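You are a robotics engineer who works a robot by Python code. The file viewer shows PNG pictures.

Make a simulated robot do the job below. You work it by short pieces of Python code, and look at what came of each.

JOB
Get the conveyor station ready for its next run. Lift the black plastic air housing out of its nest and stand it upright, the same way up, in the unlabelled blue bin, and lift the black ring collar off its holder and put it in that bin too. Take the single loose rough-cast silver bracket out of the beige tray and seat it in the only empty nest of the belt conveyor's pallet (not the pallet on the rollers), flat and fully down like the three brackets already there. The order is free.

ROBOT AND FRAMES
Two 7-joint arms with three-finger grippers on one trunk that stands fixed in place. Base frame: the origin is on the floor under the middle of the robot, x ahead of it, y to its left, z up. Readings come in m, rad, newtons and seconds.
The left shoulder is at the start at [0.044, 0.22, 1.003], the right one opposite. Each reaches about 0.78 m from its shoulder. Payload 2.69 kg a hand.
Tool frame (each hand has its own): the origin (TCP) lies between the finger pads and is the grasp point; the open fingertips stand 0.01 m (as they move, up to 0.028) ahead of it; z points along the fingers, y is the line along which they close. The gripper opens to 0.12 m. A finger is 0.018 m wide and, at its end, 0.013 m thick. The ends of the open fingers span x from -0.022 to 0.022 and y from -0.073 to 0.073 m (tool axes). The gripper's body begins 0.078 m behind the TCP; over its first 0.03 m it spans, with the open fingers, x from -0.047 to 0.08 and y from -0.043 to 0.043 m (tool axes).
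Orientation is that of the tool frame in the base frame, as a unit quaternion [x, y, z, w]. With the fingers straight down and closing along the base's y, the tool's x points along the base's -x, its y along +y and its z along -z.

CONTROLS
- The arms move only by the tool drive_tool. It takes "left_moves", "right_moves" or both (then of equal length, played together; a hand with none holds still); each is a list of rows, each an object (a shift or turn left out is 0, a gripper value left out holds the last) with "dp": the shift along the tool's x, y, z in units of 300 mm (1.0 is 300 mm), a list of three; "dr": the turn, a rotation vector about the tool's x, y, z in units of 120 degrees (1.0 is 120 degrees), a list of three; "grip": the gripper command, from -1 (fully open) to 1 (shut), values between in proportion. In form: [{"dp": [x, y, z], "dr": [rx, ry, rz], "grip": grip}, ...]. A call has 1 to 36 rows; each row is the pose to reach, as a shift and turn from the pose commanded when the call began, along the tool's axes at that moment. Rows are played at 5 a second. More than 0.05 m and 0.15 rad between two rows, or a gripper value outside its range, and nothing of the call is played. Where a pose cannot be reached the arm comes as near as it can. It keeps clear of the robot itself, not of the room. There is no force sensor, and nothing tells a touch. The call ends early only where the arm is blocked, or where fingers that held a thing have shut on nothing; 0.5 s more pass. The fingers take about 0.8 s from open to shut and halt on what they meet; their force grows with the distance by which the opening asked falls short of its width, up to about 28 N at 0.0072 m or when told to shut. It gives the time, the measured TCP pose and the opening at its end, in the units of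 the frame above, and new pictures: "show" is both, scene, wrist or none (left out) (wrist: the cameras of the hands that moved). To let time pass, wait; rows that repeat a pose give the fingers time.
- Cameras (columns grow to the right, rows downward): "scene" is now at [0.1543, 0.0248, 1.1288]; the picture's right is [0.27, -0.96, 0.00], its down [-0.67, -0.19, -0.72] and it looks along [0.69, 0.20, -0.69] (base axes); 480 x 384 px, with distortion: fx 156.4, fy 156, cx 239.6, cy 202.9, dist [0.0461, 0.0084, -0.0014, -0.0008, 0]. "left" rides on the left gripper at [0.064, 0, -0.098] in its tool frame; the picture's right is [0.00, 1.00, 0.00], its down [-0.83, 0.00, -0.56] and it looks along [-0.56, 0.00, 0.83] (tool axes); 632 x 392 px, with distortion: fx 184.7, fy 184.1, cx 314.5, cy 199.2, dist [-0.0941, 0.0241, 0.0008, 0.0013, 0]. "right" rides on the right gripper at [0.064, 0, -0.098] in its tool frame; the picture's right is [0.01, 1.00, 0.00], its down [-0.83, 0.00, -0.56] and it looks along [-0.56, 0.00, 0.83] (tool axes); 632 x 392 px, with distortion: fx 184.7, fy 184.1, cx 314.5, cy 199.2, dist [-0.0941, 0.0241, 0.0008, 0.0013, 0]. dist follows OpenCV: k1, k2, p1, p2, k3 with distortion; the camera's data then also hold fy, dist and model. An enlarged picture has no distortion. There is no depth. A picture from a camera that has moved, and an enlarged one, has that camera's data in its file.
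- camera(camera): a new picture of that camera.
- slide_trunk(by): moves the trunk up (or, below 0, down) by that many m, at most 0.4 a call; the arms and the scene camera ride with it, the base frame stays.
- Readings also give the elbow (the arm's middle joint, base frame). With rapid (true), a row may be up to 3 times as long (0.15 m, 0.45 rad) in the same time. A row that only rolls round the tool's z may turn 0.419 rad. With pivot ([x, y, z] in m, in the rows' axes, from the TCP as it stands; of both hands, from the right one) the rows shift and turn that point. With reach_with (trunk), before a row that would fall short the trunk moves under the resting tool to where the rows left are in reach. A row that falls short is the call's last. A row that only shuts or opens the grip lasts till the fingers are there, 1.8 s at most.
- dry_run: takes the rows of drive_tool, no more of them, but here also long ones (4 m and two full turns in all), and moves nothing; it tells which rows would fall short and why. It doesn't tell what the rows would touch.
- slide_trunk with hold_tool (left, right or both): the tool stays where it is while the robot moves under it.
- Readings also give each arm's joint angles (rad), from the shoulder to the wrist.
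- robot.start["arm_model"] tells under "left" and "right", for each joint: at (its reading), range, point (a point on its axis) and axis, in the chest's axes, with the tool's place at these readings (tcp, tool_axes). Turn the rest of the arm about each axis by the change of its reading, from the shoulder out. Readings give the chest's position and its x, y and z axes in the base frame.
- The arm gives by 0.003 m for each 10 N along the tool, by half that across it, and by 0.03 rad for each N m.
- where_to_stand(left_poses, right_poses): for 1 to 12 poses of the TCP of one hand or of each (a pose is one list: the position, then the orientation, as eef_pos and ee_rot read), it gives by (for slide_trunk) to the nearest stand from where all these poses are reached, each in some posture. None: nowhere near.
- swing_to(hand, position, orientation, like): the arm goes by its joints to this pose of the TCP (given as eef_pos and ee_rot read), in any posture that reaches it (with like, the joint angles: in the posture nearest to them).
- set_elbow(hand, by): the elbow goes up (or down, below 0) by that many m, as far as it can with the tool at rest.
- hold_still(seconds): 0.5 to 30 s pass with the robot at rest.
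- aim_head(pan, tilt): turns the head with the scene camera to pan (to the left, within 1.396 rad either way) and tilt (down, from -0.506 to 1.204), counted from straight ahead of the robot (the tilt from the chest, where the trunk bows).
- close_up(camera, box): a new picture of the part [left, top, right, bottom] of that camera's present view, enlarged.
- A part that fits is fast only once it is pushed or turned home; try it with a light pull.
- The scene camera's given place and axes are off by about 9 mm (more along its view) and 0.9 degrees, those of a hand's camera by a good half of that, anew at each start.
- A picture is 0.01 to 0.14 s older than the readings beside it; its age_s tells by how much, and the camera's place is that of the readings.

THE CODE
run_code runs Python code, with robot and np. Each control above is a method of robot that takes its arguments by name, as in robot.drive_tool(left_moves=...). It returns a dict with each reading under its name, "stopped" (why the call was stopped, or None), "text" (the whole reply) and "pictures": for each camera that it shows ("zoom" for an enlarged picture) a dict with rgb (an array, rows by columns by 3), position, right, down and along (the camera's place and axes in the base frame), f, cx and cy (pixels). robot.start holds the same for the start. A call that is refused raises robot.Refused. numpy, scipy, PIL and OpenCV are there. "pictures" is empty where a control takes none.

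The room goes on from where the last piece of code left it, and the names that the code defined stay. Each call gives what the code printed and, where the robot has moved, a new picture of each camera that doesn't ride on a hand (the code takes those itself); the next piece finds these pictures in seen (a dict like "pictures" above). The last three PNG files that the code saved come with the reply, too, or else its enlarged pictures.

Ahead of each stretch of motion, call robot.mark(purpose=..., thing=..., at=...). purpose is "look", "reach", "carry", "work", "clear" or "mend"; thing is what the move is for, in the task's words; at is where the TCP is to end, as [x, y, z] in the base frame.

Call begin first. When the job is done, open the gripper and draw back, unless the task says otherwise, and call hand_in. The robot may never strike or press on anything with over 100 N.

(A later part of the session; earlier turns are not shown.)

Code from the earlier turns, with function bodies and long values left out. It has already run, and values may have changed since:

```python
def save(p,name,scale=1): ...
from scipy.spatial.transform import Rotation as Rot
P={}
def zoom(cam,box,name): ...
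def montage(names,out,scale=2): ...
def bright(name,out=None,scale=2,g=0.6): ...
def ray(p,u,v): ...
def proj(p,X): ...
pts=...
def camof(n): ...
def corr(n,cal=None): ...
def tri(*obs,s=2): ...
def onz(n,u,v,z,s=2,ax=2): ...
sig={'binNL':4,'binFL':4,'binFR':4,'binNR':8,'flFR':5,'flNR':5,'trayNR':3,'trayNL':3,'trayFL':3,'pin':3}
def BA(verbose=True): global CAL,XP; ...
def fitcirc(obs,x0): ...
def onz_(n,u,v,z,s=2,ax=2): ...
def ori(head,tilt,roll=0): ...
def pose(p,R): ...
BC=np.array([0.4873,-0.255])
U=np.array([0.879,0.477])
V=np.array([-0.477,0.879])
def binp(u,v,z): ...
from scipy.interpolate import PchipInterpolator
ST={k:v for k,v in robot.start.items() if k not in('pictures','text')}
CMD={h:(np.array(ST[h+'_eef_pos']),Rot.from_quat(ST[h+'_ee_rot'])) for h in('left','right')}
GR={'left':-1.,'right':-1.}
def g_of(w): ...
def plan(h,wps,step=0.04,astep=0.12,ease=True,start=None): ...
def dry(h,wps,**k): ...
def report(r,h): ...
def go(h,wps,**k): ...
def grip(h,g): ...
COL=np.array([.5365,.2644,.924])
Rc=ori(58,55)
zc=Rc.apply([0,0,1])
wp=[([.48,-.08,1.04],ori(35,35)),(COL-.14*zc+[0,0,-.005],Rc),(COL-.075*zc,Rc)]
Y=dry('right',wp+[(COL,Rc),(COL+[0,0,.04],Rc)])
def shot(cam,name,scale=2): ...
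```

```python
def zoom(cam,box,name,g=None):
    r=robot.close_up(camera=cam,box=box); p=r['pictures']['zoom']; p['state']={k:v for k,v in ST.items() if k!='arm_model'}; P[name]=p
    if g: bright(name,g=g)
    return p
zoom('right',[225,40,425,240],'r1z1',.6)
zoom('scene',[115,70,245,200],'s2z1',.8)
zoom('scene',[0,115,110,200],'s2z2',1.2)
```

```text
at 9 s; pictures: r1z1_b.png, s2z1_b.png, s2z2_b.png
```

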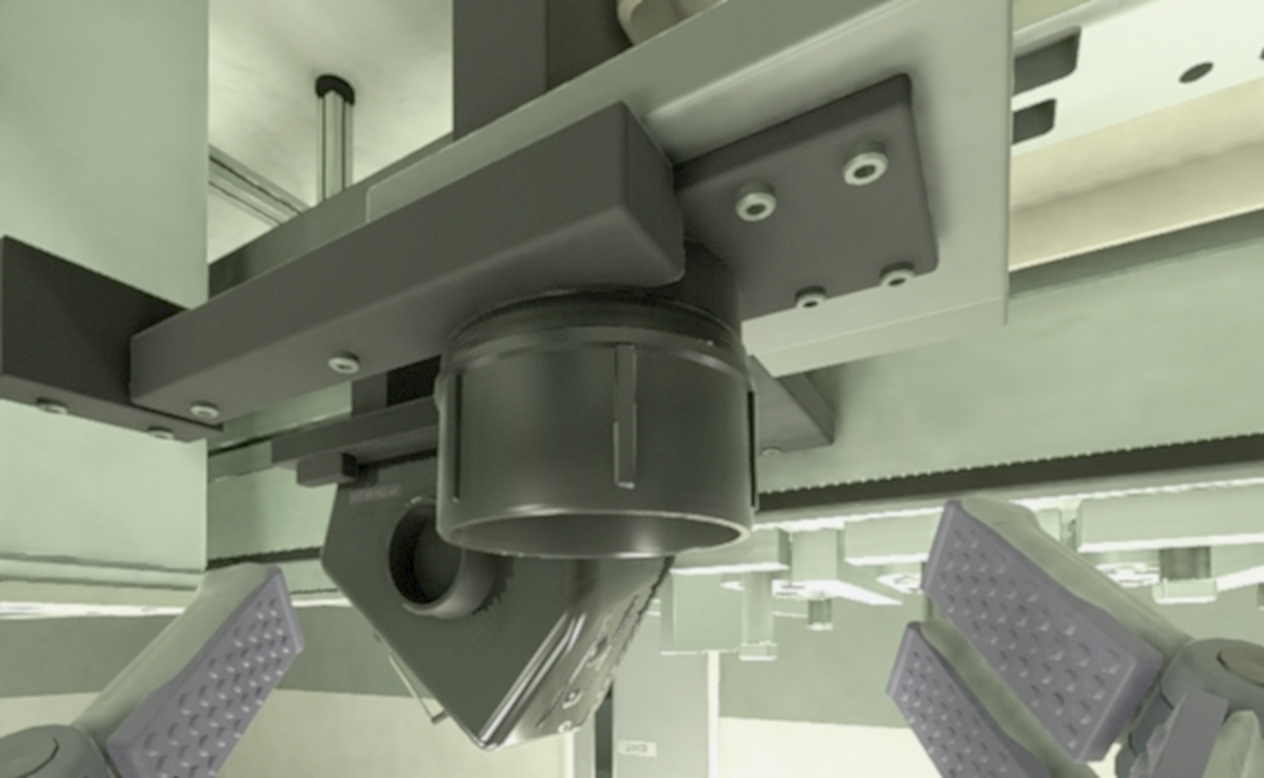

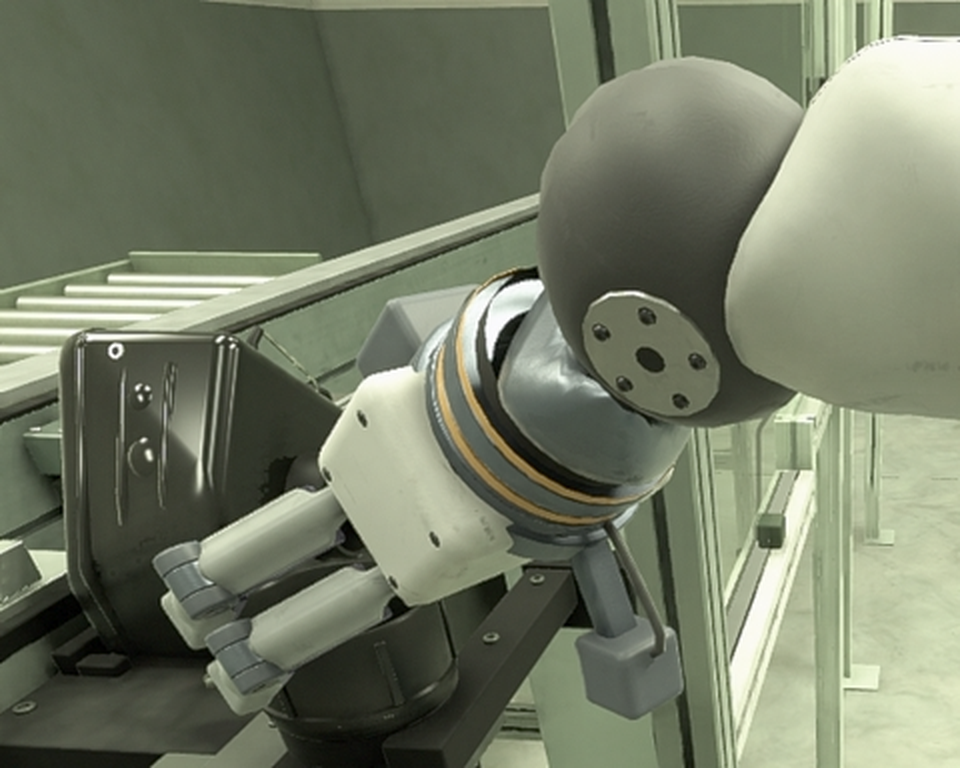

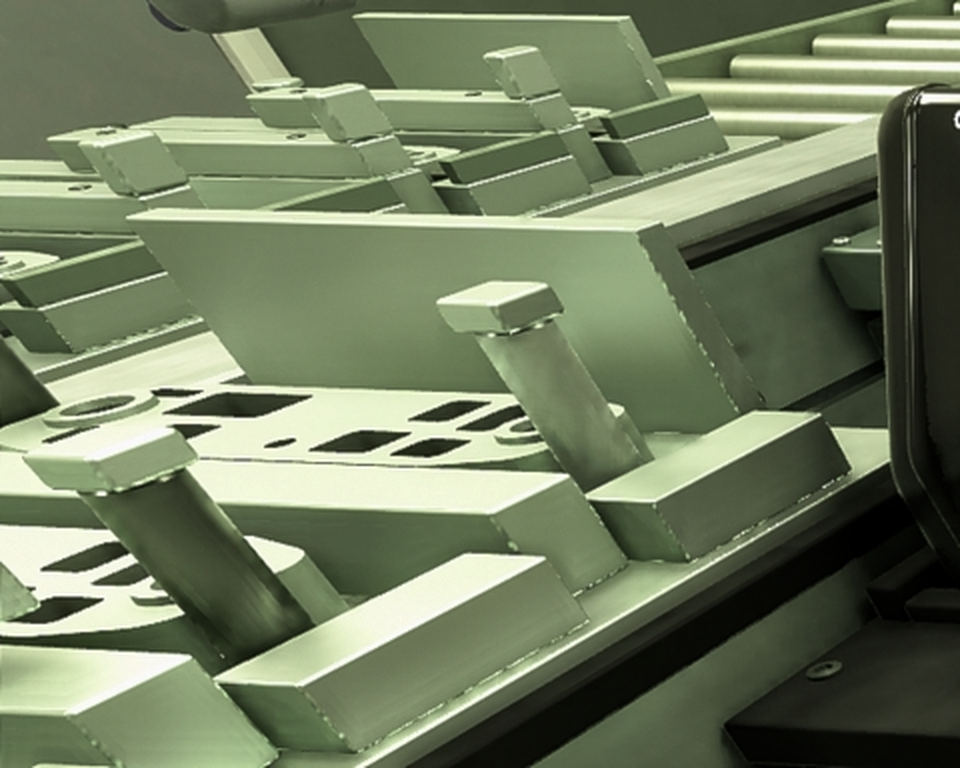

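```python
pts['scrA']+=[('r1z1',866,170)];pts['scrC']+=[('r1z1',756,208)];pts['scrB']+=[('r1z1',897,280)];pts['scrD']+=[('r1z1',811,302)]
pts['scrF']+=[('r1z1',205,413),('s2z1',537,578)];pts['scrG']+=[('r1z1',160,435)];pts['scrE']+=[('r1z1',770,453),('s2z1',23,707),('s2z2',823,668)]
pts['brS']+=[('r1z1',1196,72)];pts['ring']+=[('r1z1',565,727),('s2z1',116,351)]
pts['scrI']=[('r1z1',344,366),('s2z1',490,637),('sz3',738,298),('s1z1',745,609)]
BA()
obs=[('lz3',367,525),('lz3',742,560),('lz3',535,404),('lz3',585,688),('sz3',271,215),('sz3',653,175),('sz3',480,120),('sz3',430,271),('s1z1',441,443),('s1z1',761,520),('s1z1',520,415),('s1z1',680,548),('r1z1',441,535),('r1z1',752,533)]
print('collar top',fitcirc(obs,[.53,.26,.95,.04]))
for u,v in [(321,556),(335,490),(485,750),(400,655),(436,720)]: print(onz('r1z1',u,v,.351,ax=1))
```

```text
cost 19.107602751104977 205
[[ 0.0033  0.0009  0.0187 -0.0004 -0.0023  0.0052]
 [-0.0012  0.0022  0.0048 -0.0052  0.0039 -0.0007]
 [-0.003  -0.0009 -0.0053 -0.0032  0.0051  0.0071]]
[[0.0007 0.0016 0.001  0.0016 0.0026 0.0019]
 [0.0018 0.0019 0.0016 0.0024 0.0026 0.0026]
 [0.0017 0.0018 0.0015 0.0026 0.0036 0.0024]]
scrA [0.462  0.2402 0.8806] [0.0001, 0.0001, 0.0001, 0.0002, 0.0003, 0.0001] [0.0018 0.0016 0.0017]
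scrB [0.4621 0.2864 0.8802] [0.0003, 0.0001, 0.0003, 0.0001, 0.0003, 0.0] [0.0018 0.0017 0.0017]
scrC [0.4832 0.2405 0.8804] [0.0002, 0.0002, 0.0002, 0.0001] [0.0019 0.0017 0.0017]
scrD [0.483  0.2863 0.8802] [0.0, 0.0001, 0.0, 0.0001] [0.0019 0.0018 0.0017]
ring [0.6427 0.4078 1.0168] [0.0001, 0.0002, 0.0003, 0.0001, 0.0004] [0.0026 0.0024 0.0017]
bolt [0.5749 0.373  0.8742] [0.0005, 0.0002, 0.0004] [0.0024 0.0022 0.0018]
scrE [0.5427 0.4543 0.8713] [0.0005, 0.0002, 0.0001, 0.0007, 0.0004, 0.0001] [0.0023 0.0024 0.0017]
scrF [0.6624 0.226  0.8946] [0.0001, 0.0002, 0.0002, 0.0001, 0.0001] [0.0026 0.0021 0.0017]
scrG [0.6957 0.2281 0.896 ] [0.0002, 0.0004, 0.0003, 0.0001] [0.0027 0.0022 0.0017]
scrH [0.5426 0.3195 0.8709] [0.0001, 0.0001] [0.0023 0.002  0.002 ]
pin [0.7049 0.3729 1.0147] [0.0003, 0.0002, 0.0004] [0.0034 0.0026 0.0019]
binNL [ 0.3034 -0.2225  0.7833] [0.0006, 0.0006, 0.0011] [0.0016 0.0021 0.0022]
binFL [ 0.5598 -0.0845  0.7817] [0.0009, 0.0011, 0.0004] [0.0026 0.0025 0.0026]
binFR [ 0.6672 -0.2848  0.7797] [0.0013, 0.0008, 0.002] [0.0032 0.0033 0.0029]
binNR [ 0.4121 -0.4239  0.7792] [0.0008, 0.0008] [0.0031 0.0051 0.0046]
flFR [ 0.6405 -0.2794  0.6549] [0.0014, 0.0017, 0.0019] [0.0041 0.0042 0.0048]
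flNR [ 0.4205 -0.3951  0.6563] [0.0009, 0.0011, 0.0004] [0.0025 0.0039 0.0039]
brH1 [0.313  0.3485 0.8053] [0.0002, 0.0002, 0.0004] [0.0015 0.0017 0.002 ]
brH2 [0.4777 0.347  0.8057] [0.0001, 0.0001] [0.0032 0.0028 0.0029]
brS [0.3901 0.3647 0.803 ] [0.0002, 0.0003, 0.0002, 0.0002] [0.0017 0.0019 0.0018]
trayNR [0.2682 0.2554 0.8051] [0.0008, 0.0008] [0.0013 0.0015 0.0023]
trayNL [0.2676 0.4486 0.807 ] [0.0002, 0.0002] [0.0017 0.0024 0.0028]
trayFL [0.5231 0.4524 0.8027] [0.0002, 0.0002] [0.0033 0.003  0.0035]
plateNL [0.4391 0.3576 0.8689] [0.0004, 0.0001, 0.0005] [0.0019 0.0019 0.0018]
plateNR [0.44   0.2202 0.8687] [0.0002, 0.0006, 0.0001, 0.0004] [0.0017 0.0015 0.0017]
boltfl [ 0.5691 -0.1146  0.0233] [0.0002, 0.0002] [0.0031 0.0029 0.0049]
scrI [0.593  0.2259 0.8944] [0.0001, 0.0003, 0.0001, 0.0001] [0.0026 0.002  0.0018]
collar top (array([0.5361, 0.2635, 0.9414, 0.0417]), array([-0.0004,  0.    , -0.0007, -0.0003,  0.0002,  0.0008,  0.0007,
       -0.001 ,  0.0008, -0.0002, -0.0009,  0.001 , -0.0005,  0.0004]))
[0.7729 0.351  0.9212]
[0.7608 0.351  0.8846]
[0.6504 0.351  1.0218]
[0.7081 0.351  0.9773]
[0.6823 0.351  1.0095]
at 9 s; pictures: none, as the robot has not moved
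```

```python
COL=np.array([.5353,.2638,.9265])
robot.mark(purpose='reach',thing='black ring collar',at=COL.tolist())
r=go('right',[(COL,Rc,g_of(.11))],step=0.025)
r=grip('right',1)
shot('right','r2');zoom('left',[205,150,330,255],'l2z1',.7);
```

```text
t 11.5 stopped None pos [0.5359 0.2648 0.9271] err [0.0006 0.001  0.0006] roterr [-0.02 -0.37  0.17] open 0.1117 elbow [0.3161, -0.1258, 1.062] q [2.208, -0.225, 1.382, 1.0, -1.522, -0.562, 0.333] chest [0.0249, -0.0003, 1.0102]
t 12.8 stopped None pos [0.5369 0.2645 0.9274] err [0.0016 0.0007 0.0009] roterr [-0.21 -0.12 -0.01] open 0.0833 elbow [0.3176, -0.1279, 1.0634] q [2.21, -0.225, 1.384, 0.995, -1.515, -0.567, 0.33] chest [0.0251, -0.0006, 1.0102]
at 13 s; pictures: scene, r2.png, l2z1_b.png
```

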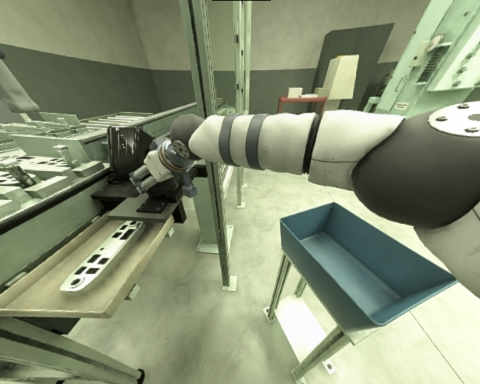

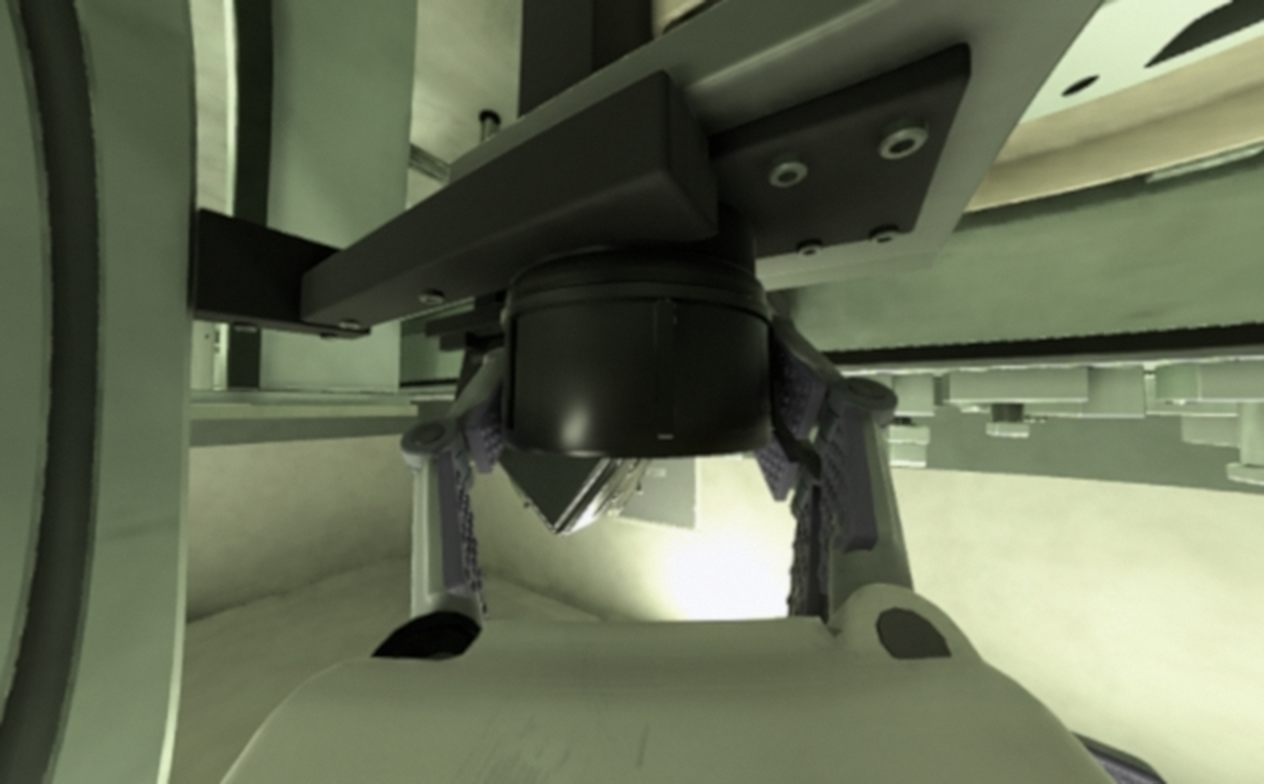

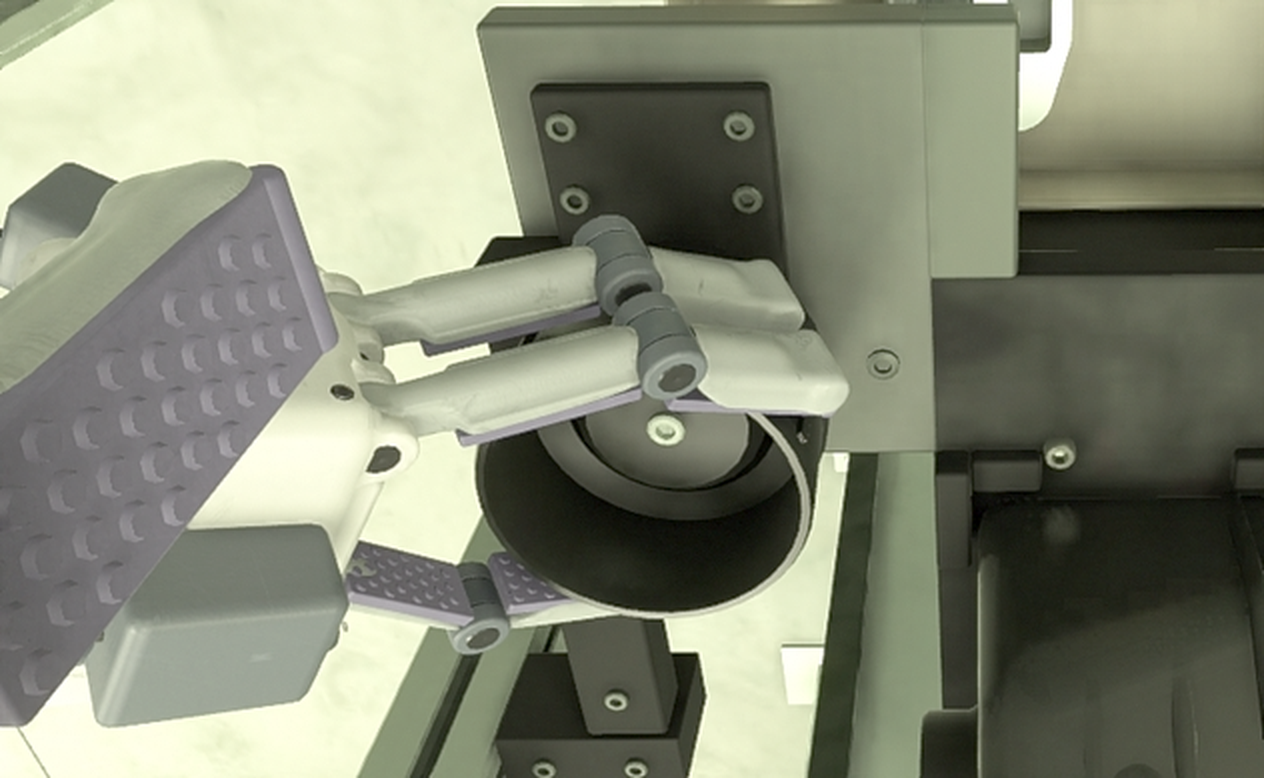

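```python
CP=binp(.068,.012,.654+.039);CP[:2]+=[-.0017,.001]
robot.mark(purpose='carry',thing='black ring collar',at=CP.tolist())
r=go('right',[(COL+[0,0,.042],Rc)],step=0.02)
shot('right','r3');zoom('right',[215,90,425,260],'r3z1',.55)
Rp=ori(36,50)
wp=[([.515,.19,.985],ori(56,55)),([.51,-.02,.96],ori(45,53)),(CP+[-.008,0,.135],Rp)]
Y=dry('right',wp+[(CP,Rp)])
```

```text
t 14.1 stopped None pos [0.5355 0.2637 0.9697] err [ 0.0002 -0.0001  0.0012] roterr [-0.03  0.09  0.02] open 0.0833 elbow [0.3079, -0.125, 1.0787] q [2.26, -0.23, 1.477, 0.946, -1.457, -0.667, 0.257] chest [0.0253, 0.0004, 1.0097]
18 rows
every row is in reach
at 14 s; pictures: scene, r3.png, r3z1_b.png
```

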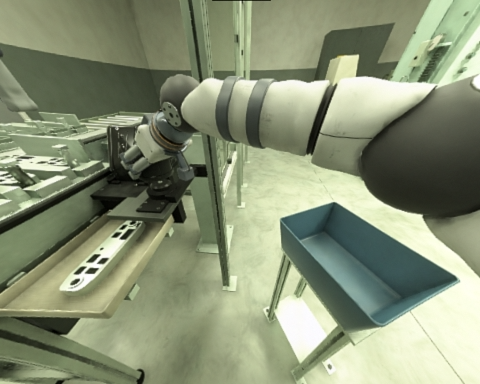

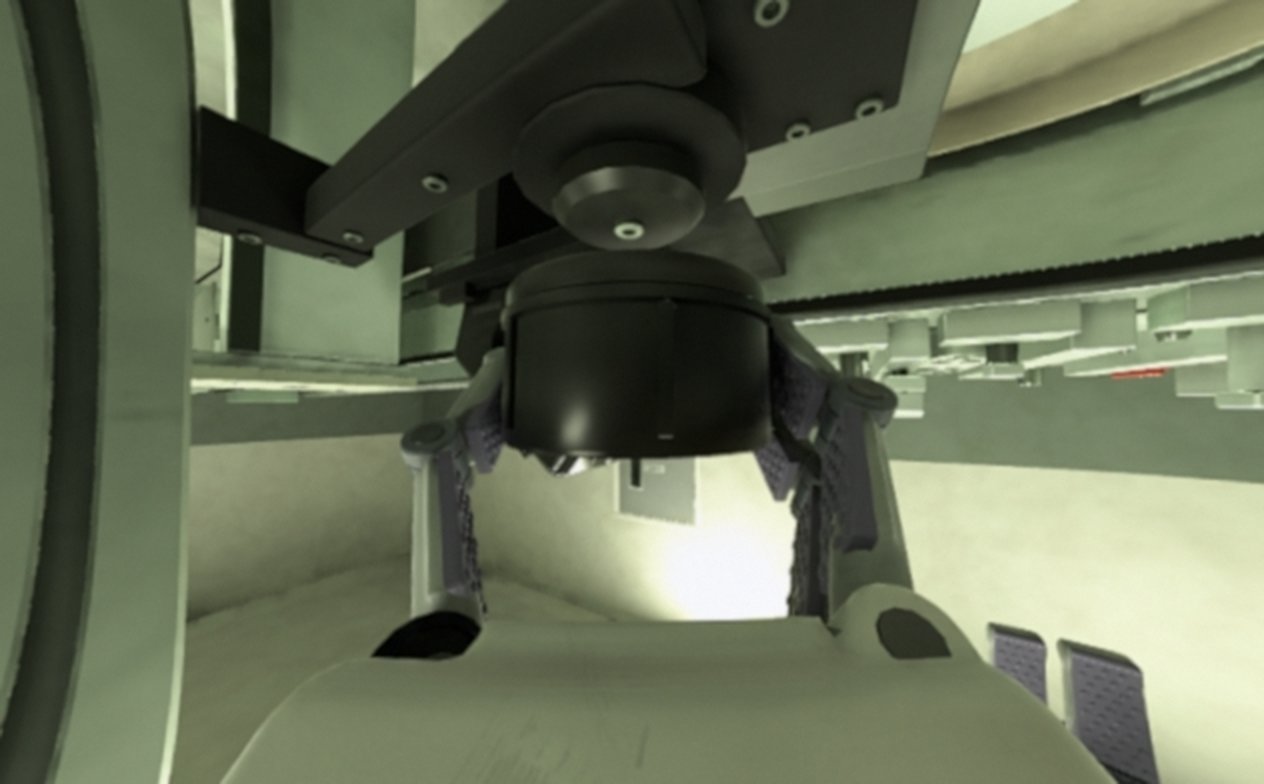

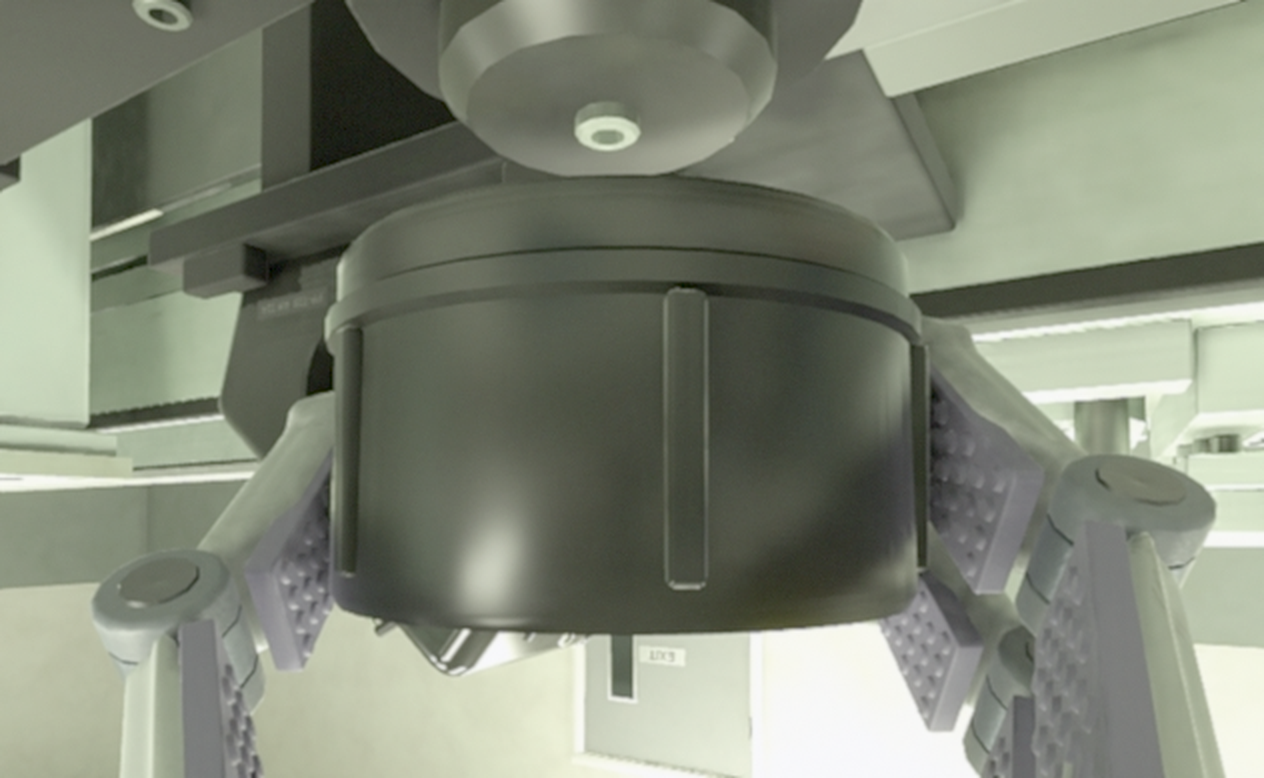

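```python
pts['post']=[('lz3',581,477),('r3z1',607,136)]
wp=[([.515,.19,.985],ori(56,55)),([.51,-.04,.95],ori(45,53)),(CP+[-.008,0,.145],Rp)]
r=go('right',wp)
shot('scene','s3',2.5);shot('right','r4');zoom('scene',[260,160,470,345],'s3z1',.8);
```

```text
t 17.5 stopped None pos [ 0.5321 -0.2117  0.838 ] err [ 0.0005 -0.0007 -0.    ] roterr [ 0.37 -0.31  0.12] open 0.0833 elbow [0.1853, -0.4741, 1.0394] q [2.306, 1.131, 1.068, 1.944, -1.744, -0.475, 0.3] chest [0.0252, -0.0001, 1.0109]
at 18 s; pictures: scene, s3.png, r4.png, s3z1_b.png
```

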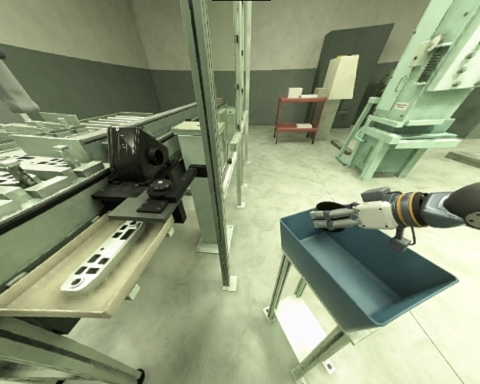

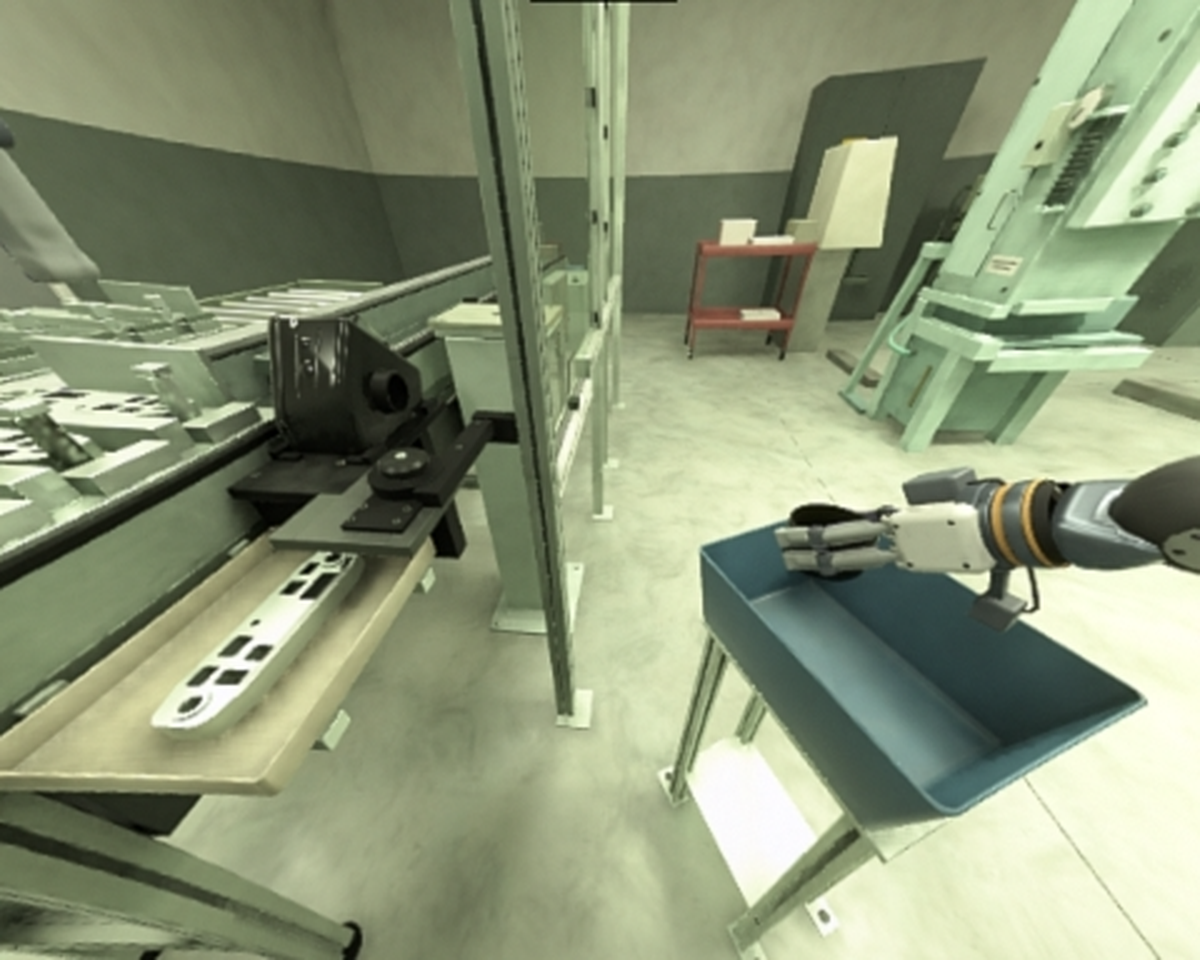

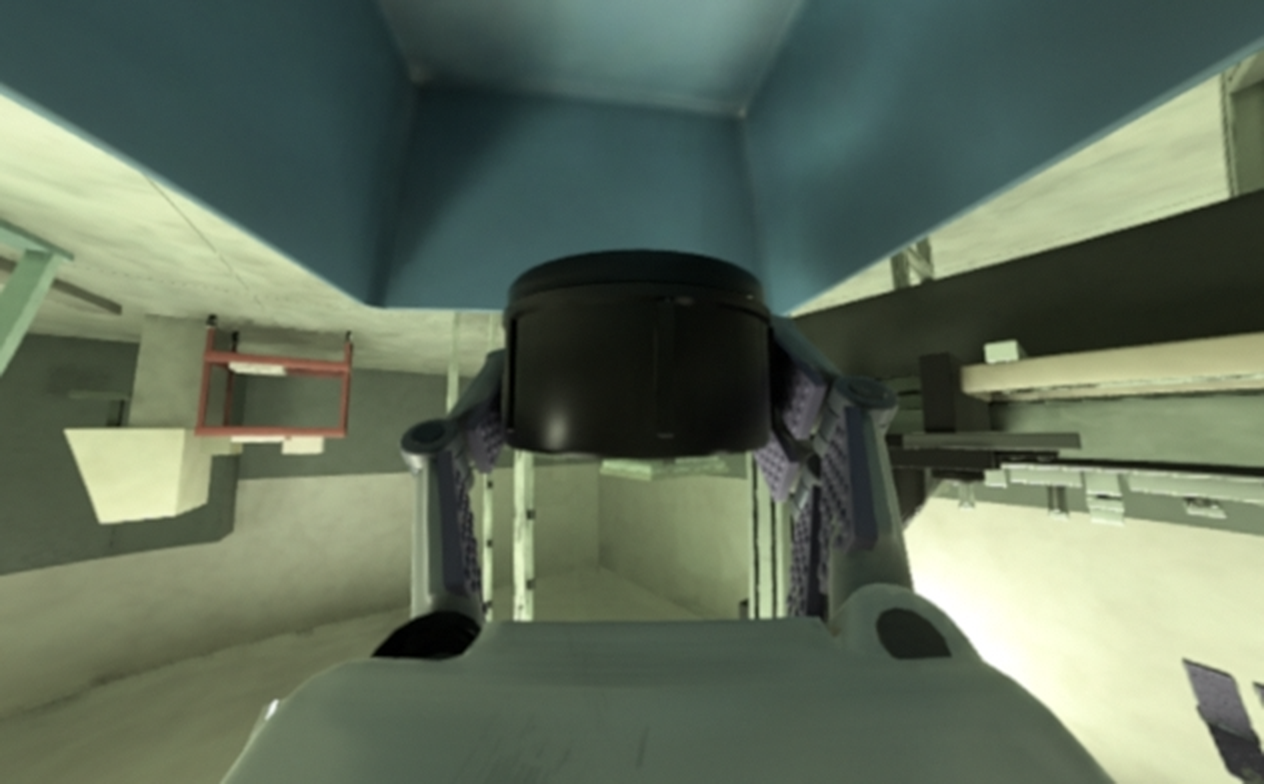

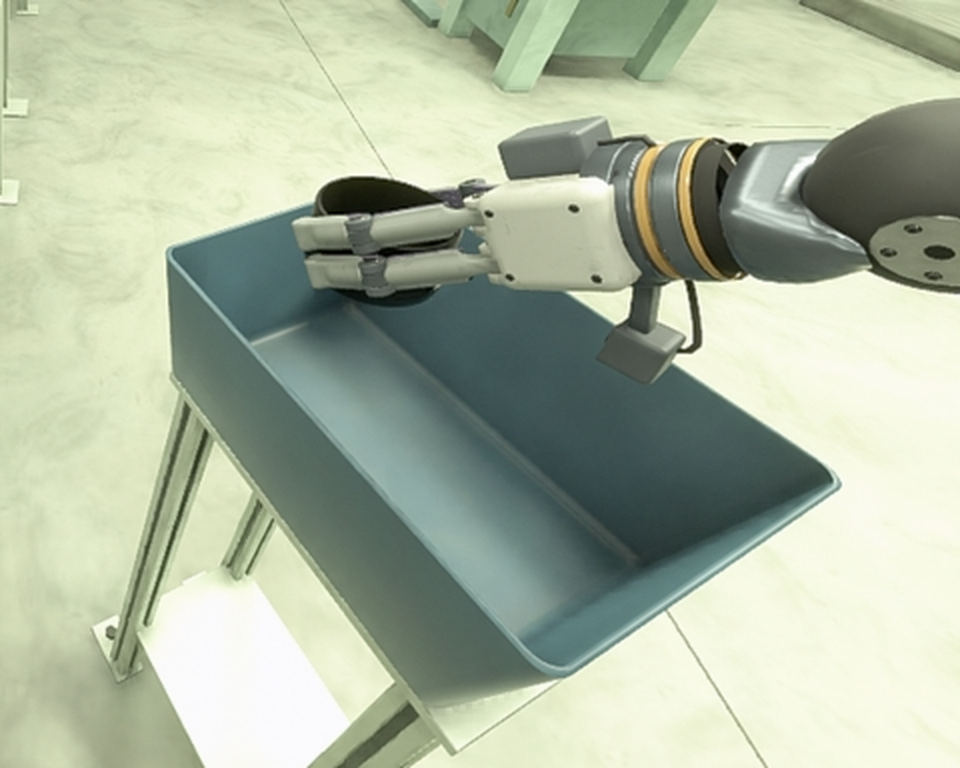

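```python
zoom('right',[170,0,430,165],'r4z1',.7)
zoom('scene',[275,215,355,265],'s3z2',.7)
pts['binNR']=[('rz1',357,342),('s3z1',839,484)];sig['binNR']=4
print(tri(('r4',418,76),('s3z1',347,305),('rz1',549,638)))
print(tri(('r4',740,113),('rz1',765,533)))
print(tri(('r4',372,306),('sz5',484,100),('rz1',562,740)))
```

```text
(array([ 0.6411, -0.279 ,  0.6516]), [0.0012, 0.0013, 0.0008])
(array([ 0.5488, -0.1141,  0.655 ]), [0.0009, 0.0009])
(array([ 0.6682, -0.2864,  0.7799]), [0.003, 0.0026, 0.0019])
at 18 s; pictures: r4z1_b.png, s3z2_b.png
```

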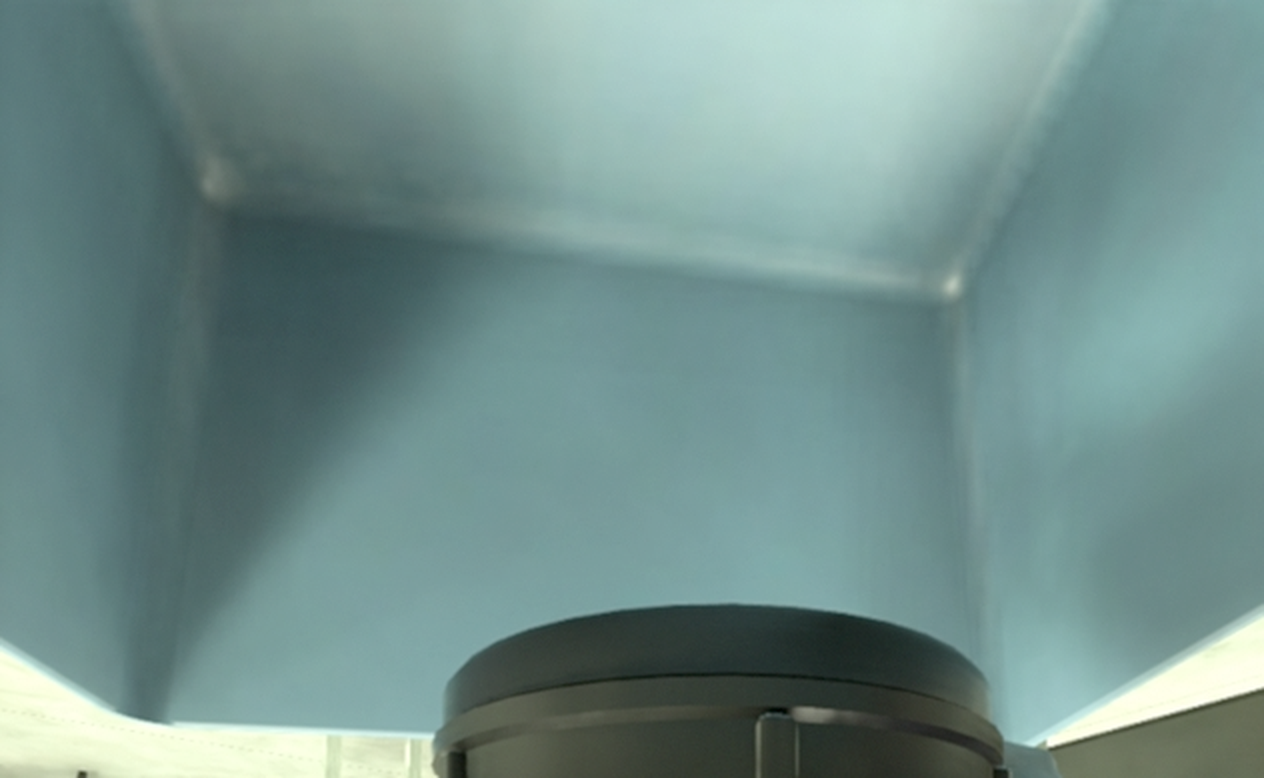

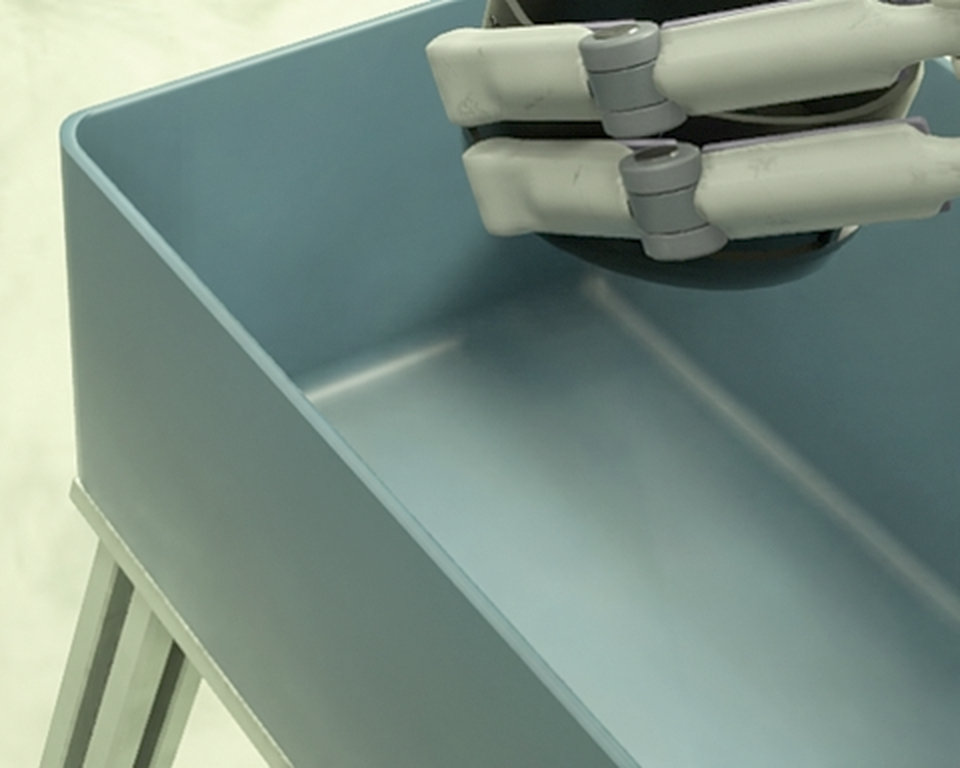

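```python
print(tri(('lz6',459,132),('sz5',445,724),('s3z1',455,749)),tri(('lz6',845,505),('s3z2',73,483)))
CP[2]=.692
r=go('right',[(CP+[0,0,.03],Rp),(CP,Rp,None,2.5)],step=0.03)
shot('right','r5');zoom('scene',[260,160,480,345],'s4z1',.8);zoom('left',[0,50,250,230],'l4z1',.8);
```

```text
(array([ 0.3082, -0.2351,  0.6476]), [0.0001, 0.0006, 0.0005]) (array([ 0.552 , -0.1053,  0.6471]), [0.0012, 0.0012])
t 19.4 stopped None pos [ 0.5405 -0.2105  0.692 ] err [0.0009 0.0005 0.    ] roterr [ 0.27 -0.35  0.07] open 0.0833 elbow [0.217, -0.4523, 0.9674] q [1.824, 1.007, 1.164, 1.717, -2.272, -0.215, 0.611] chest [0.0253, -0.0002, 1.0109]
at 19 s; pictures: scene, r5.png, s4z1_b.png, l4z1_b.png
```

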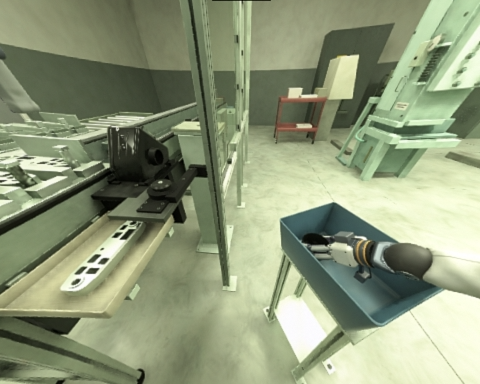

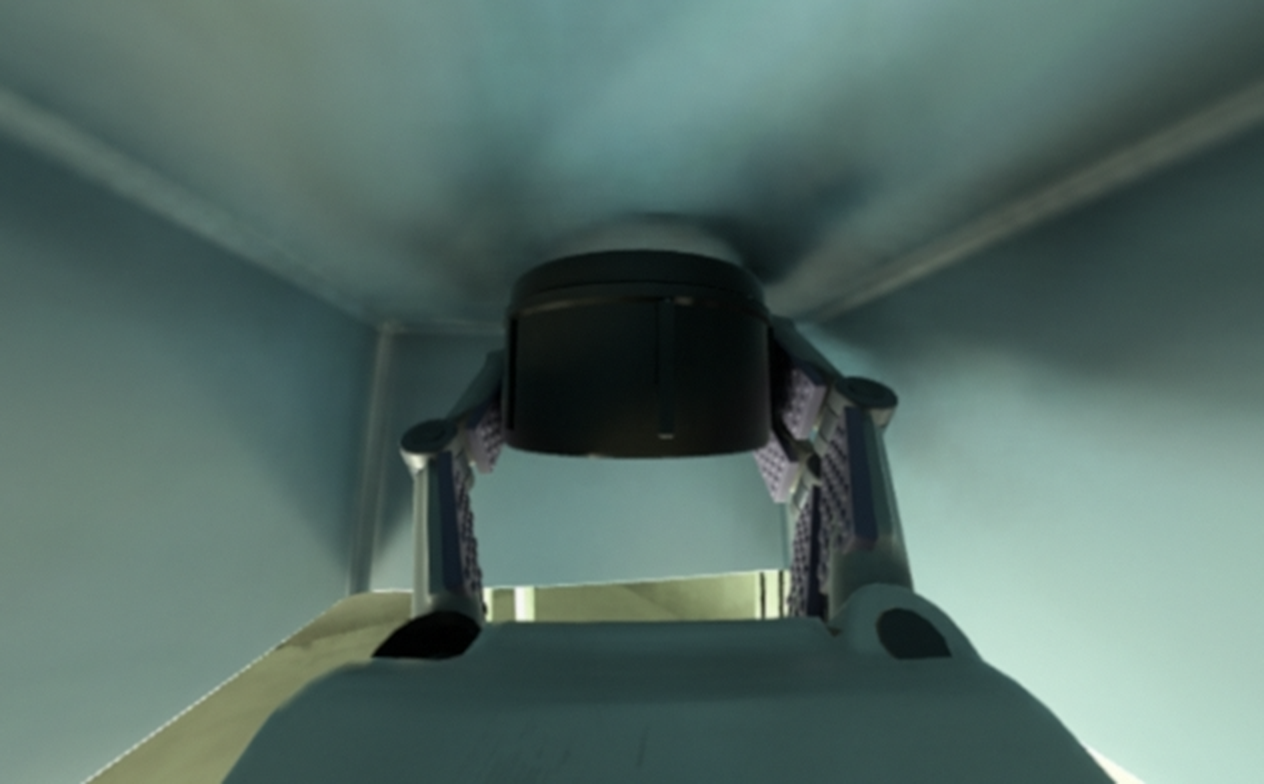

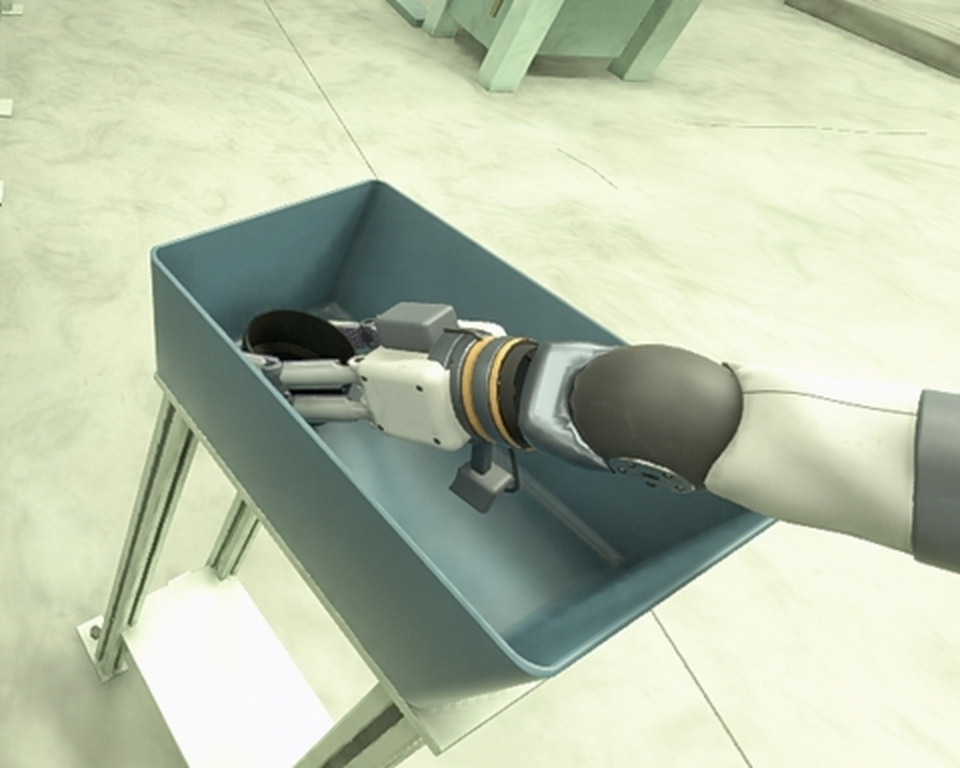

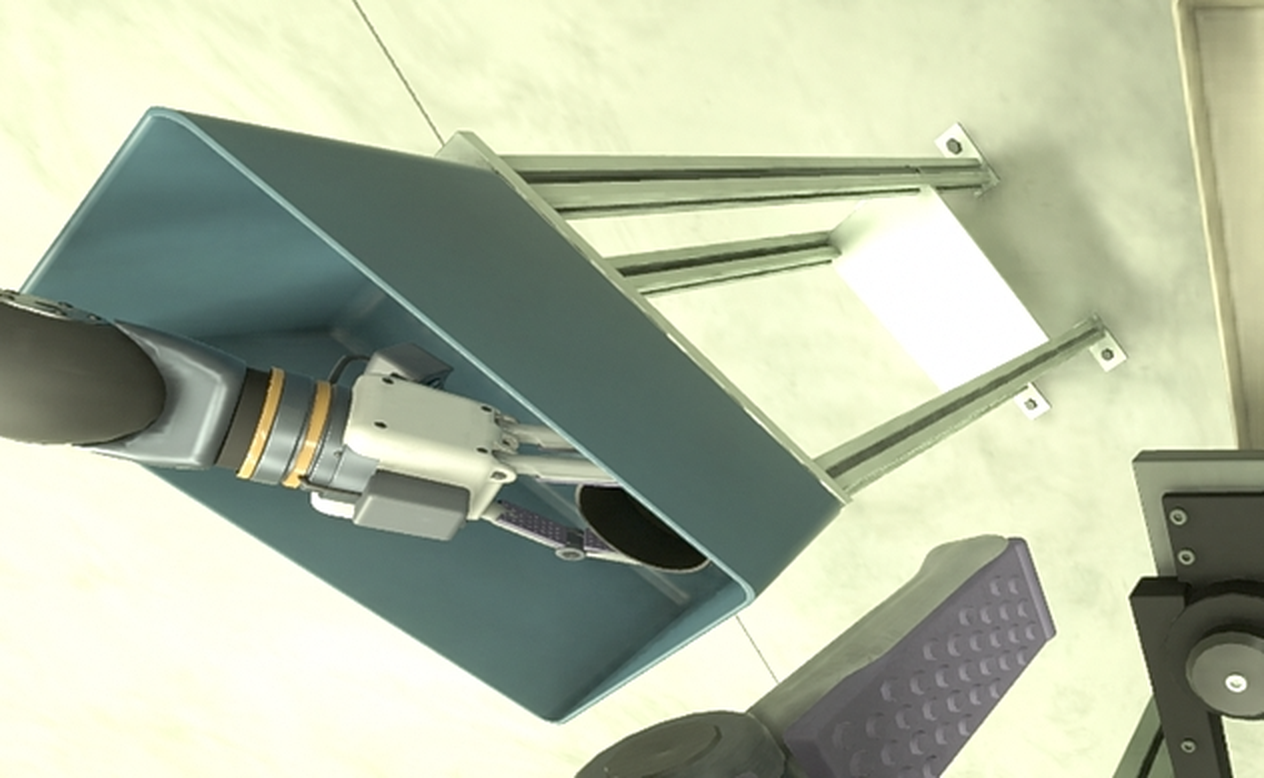

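```python
BC=np.array([0.4856,-0.2539])
PARK=binp(-.24,-.06,1.02)
robot.mark(purpose='clear',thing='black ring collar',at=PARK.tolist())
r=grip('right',g_of(.106))
zp=Rp.apply([0,0,1])
wr=[(CP+[-.012,-.008,.06],Rp),(CP+[-.05,-.035,.17],ori(35,45)),(PARK,ori(28,20),-1)]
dry('right',wr)
HG=np.array([.653,.3965,.987]);Rh=ori(0,42);zh=Rh.apply([0,0,1])
wl=[(HG-.13*zh,ori(0,36)),(HG-.08*zh,Rh)]
dry('left',wl+[(HG,Rh),(HG+[0,0,.03],Rh)])
shot('right','r6');
```

```text
t 20.4 stopped None pos [ 0.5405 -0.2105  0.692 ] err [0.0009 0.0005 0.    ] roterr [0.29 0.09 0.  ] open 0.106 elbow [0.2194, -0.4486, 0.9692] q [1.845, 1.0, 1.14, 1.714, -2.246, -0.211, 0.6] chest [0.0252, -0.0002, 1.0109]
14 rows
right hand would fall short: row 14 (row 14: joint 6 at its end (1 is at the shoulder); short by 0.004 m and 0.0 rad; another posture of the arm reaches the last pose; with reach_with the robot looks for a place from which the rows are in reach)
11 rows
every row is in reach
at 20 s; pictures: scene, r6.png
```

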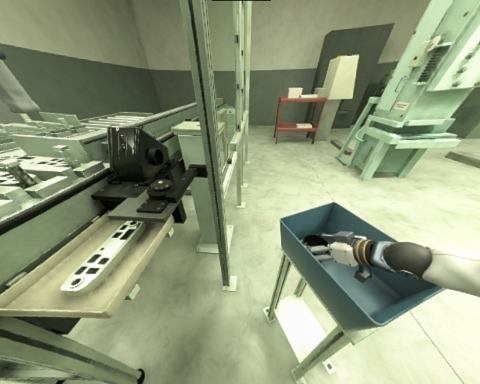

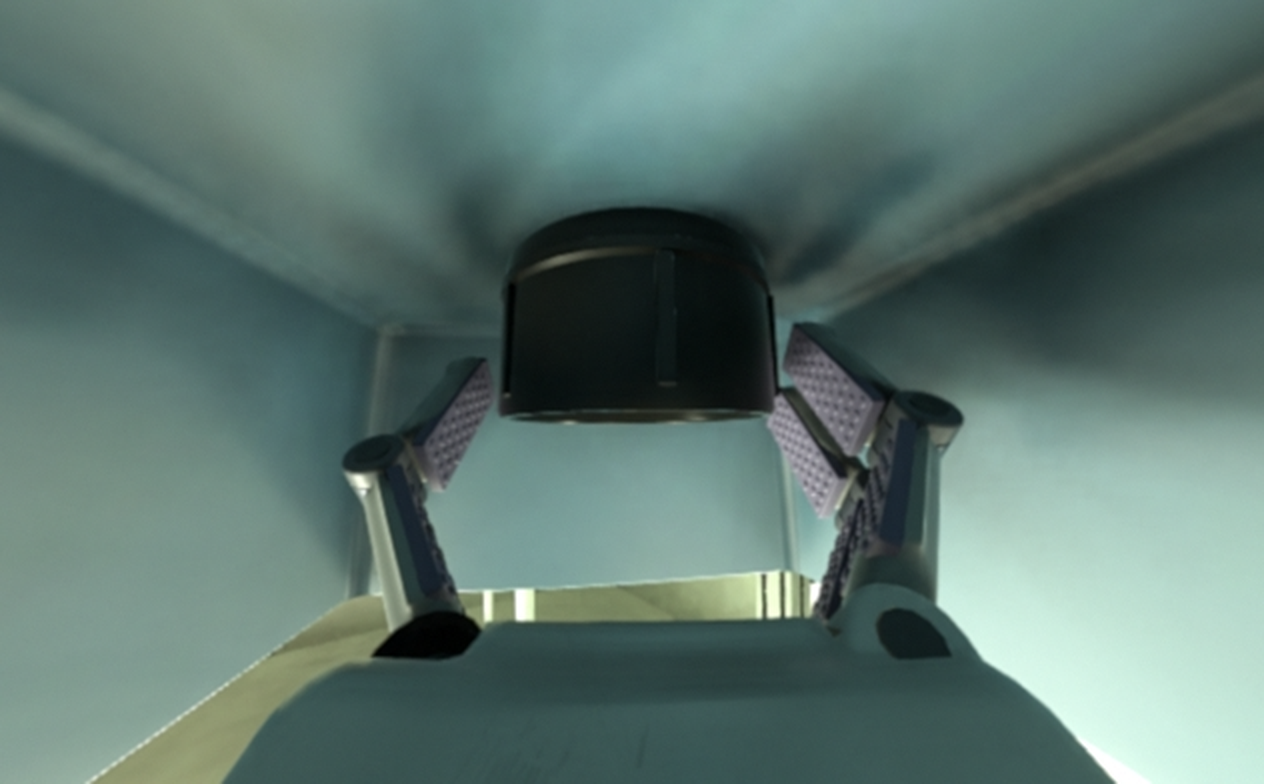

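```python
PARK=binp(-.235,-.08,1.01)
wr=[(CP+[-.012,-.008,.06],Rp),(CP+[-.05,-.035,.17],ori(35,45)),(PARK,ori(28,28),-1)]
rr,er,gr,_=plan('right',wr);rl,el,gl,_=plan('left',wl,step=.025,astep=.07)
n=max(len(rr),len(rl));print(len(rr),len(rl))
rr+= [rr[-1]]*(n-len(rr)); rl=[{'grip':-1}]*(n-len(rl))+rl
t=robot.dry_run(left_moves=rl,right_moves=rr)['text'];print(t)
if 'every row' in t:
    robot.mark(purpose='clear',thing='black ring collar',at=PARK.tolist())
    r=go('right',wr)
    robot.mark(purpose='reach',thing='black plastic air housing',at=HG.tolist())
    r=go('left',wl)
    shot('right','r7');shot('left','l5');zoom('left',[190,0,440,320],'l5z1',.6)
```

```text
14 13
every row is in reach
t 23.7 stopped None pos [ 0.3185 -0.4365  1.0088] err [ 0.0013 -0.0002 -0.0012] roterr [ 0.36 -0.58  0.34] open 0.1194 elbow [0.0406, -0.513, 1.0068] q [2.705, 1.667, 1.655, 1.871, -1.25, -1.876, -0.145] chest [0.0247, 0.0002, 1.0118]
t 25.8 stopped None pos [0.5977 0.398  1.0465] err [-0.0018  0.0015  0.    ] roterr [-0.07  0.16 -0.15] open 0.1202 elbow [0.2577, 0.2129, 1.2065] q [2.794, -0.103, -0.948, 1.229, 1.237, -1.038, -1.005] chest [0.0248, -0.0008, 1.0101]
at 26 s; pictures: scene, r7.png, l5.png, l5z1_b.png
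```

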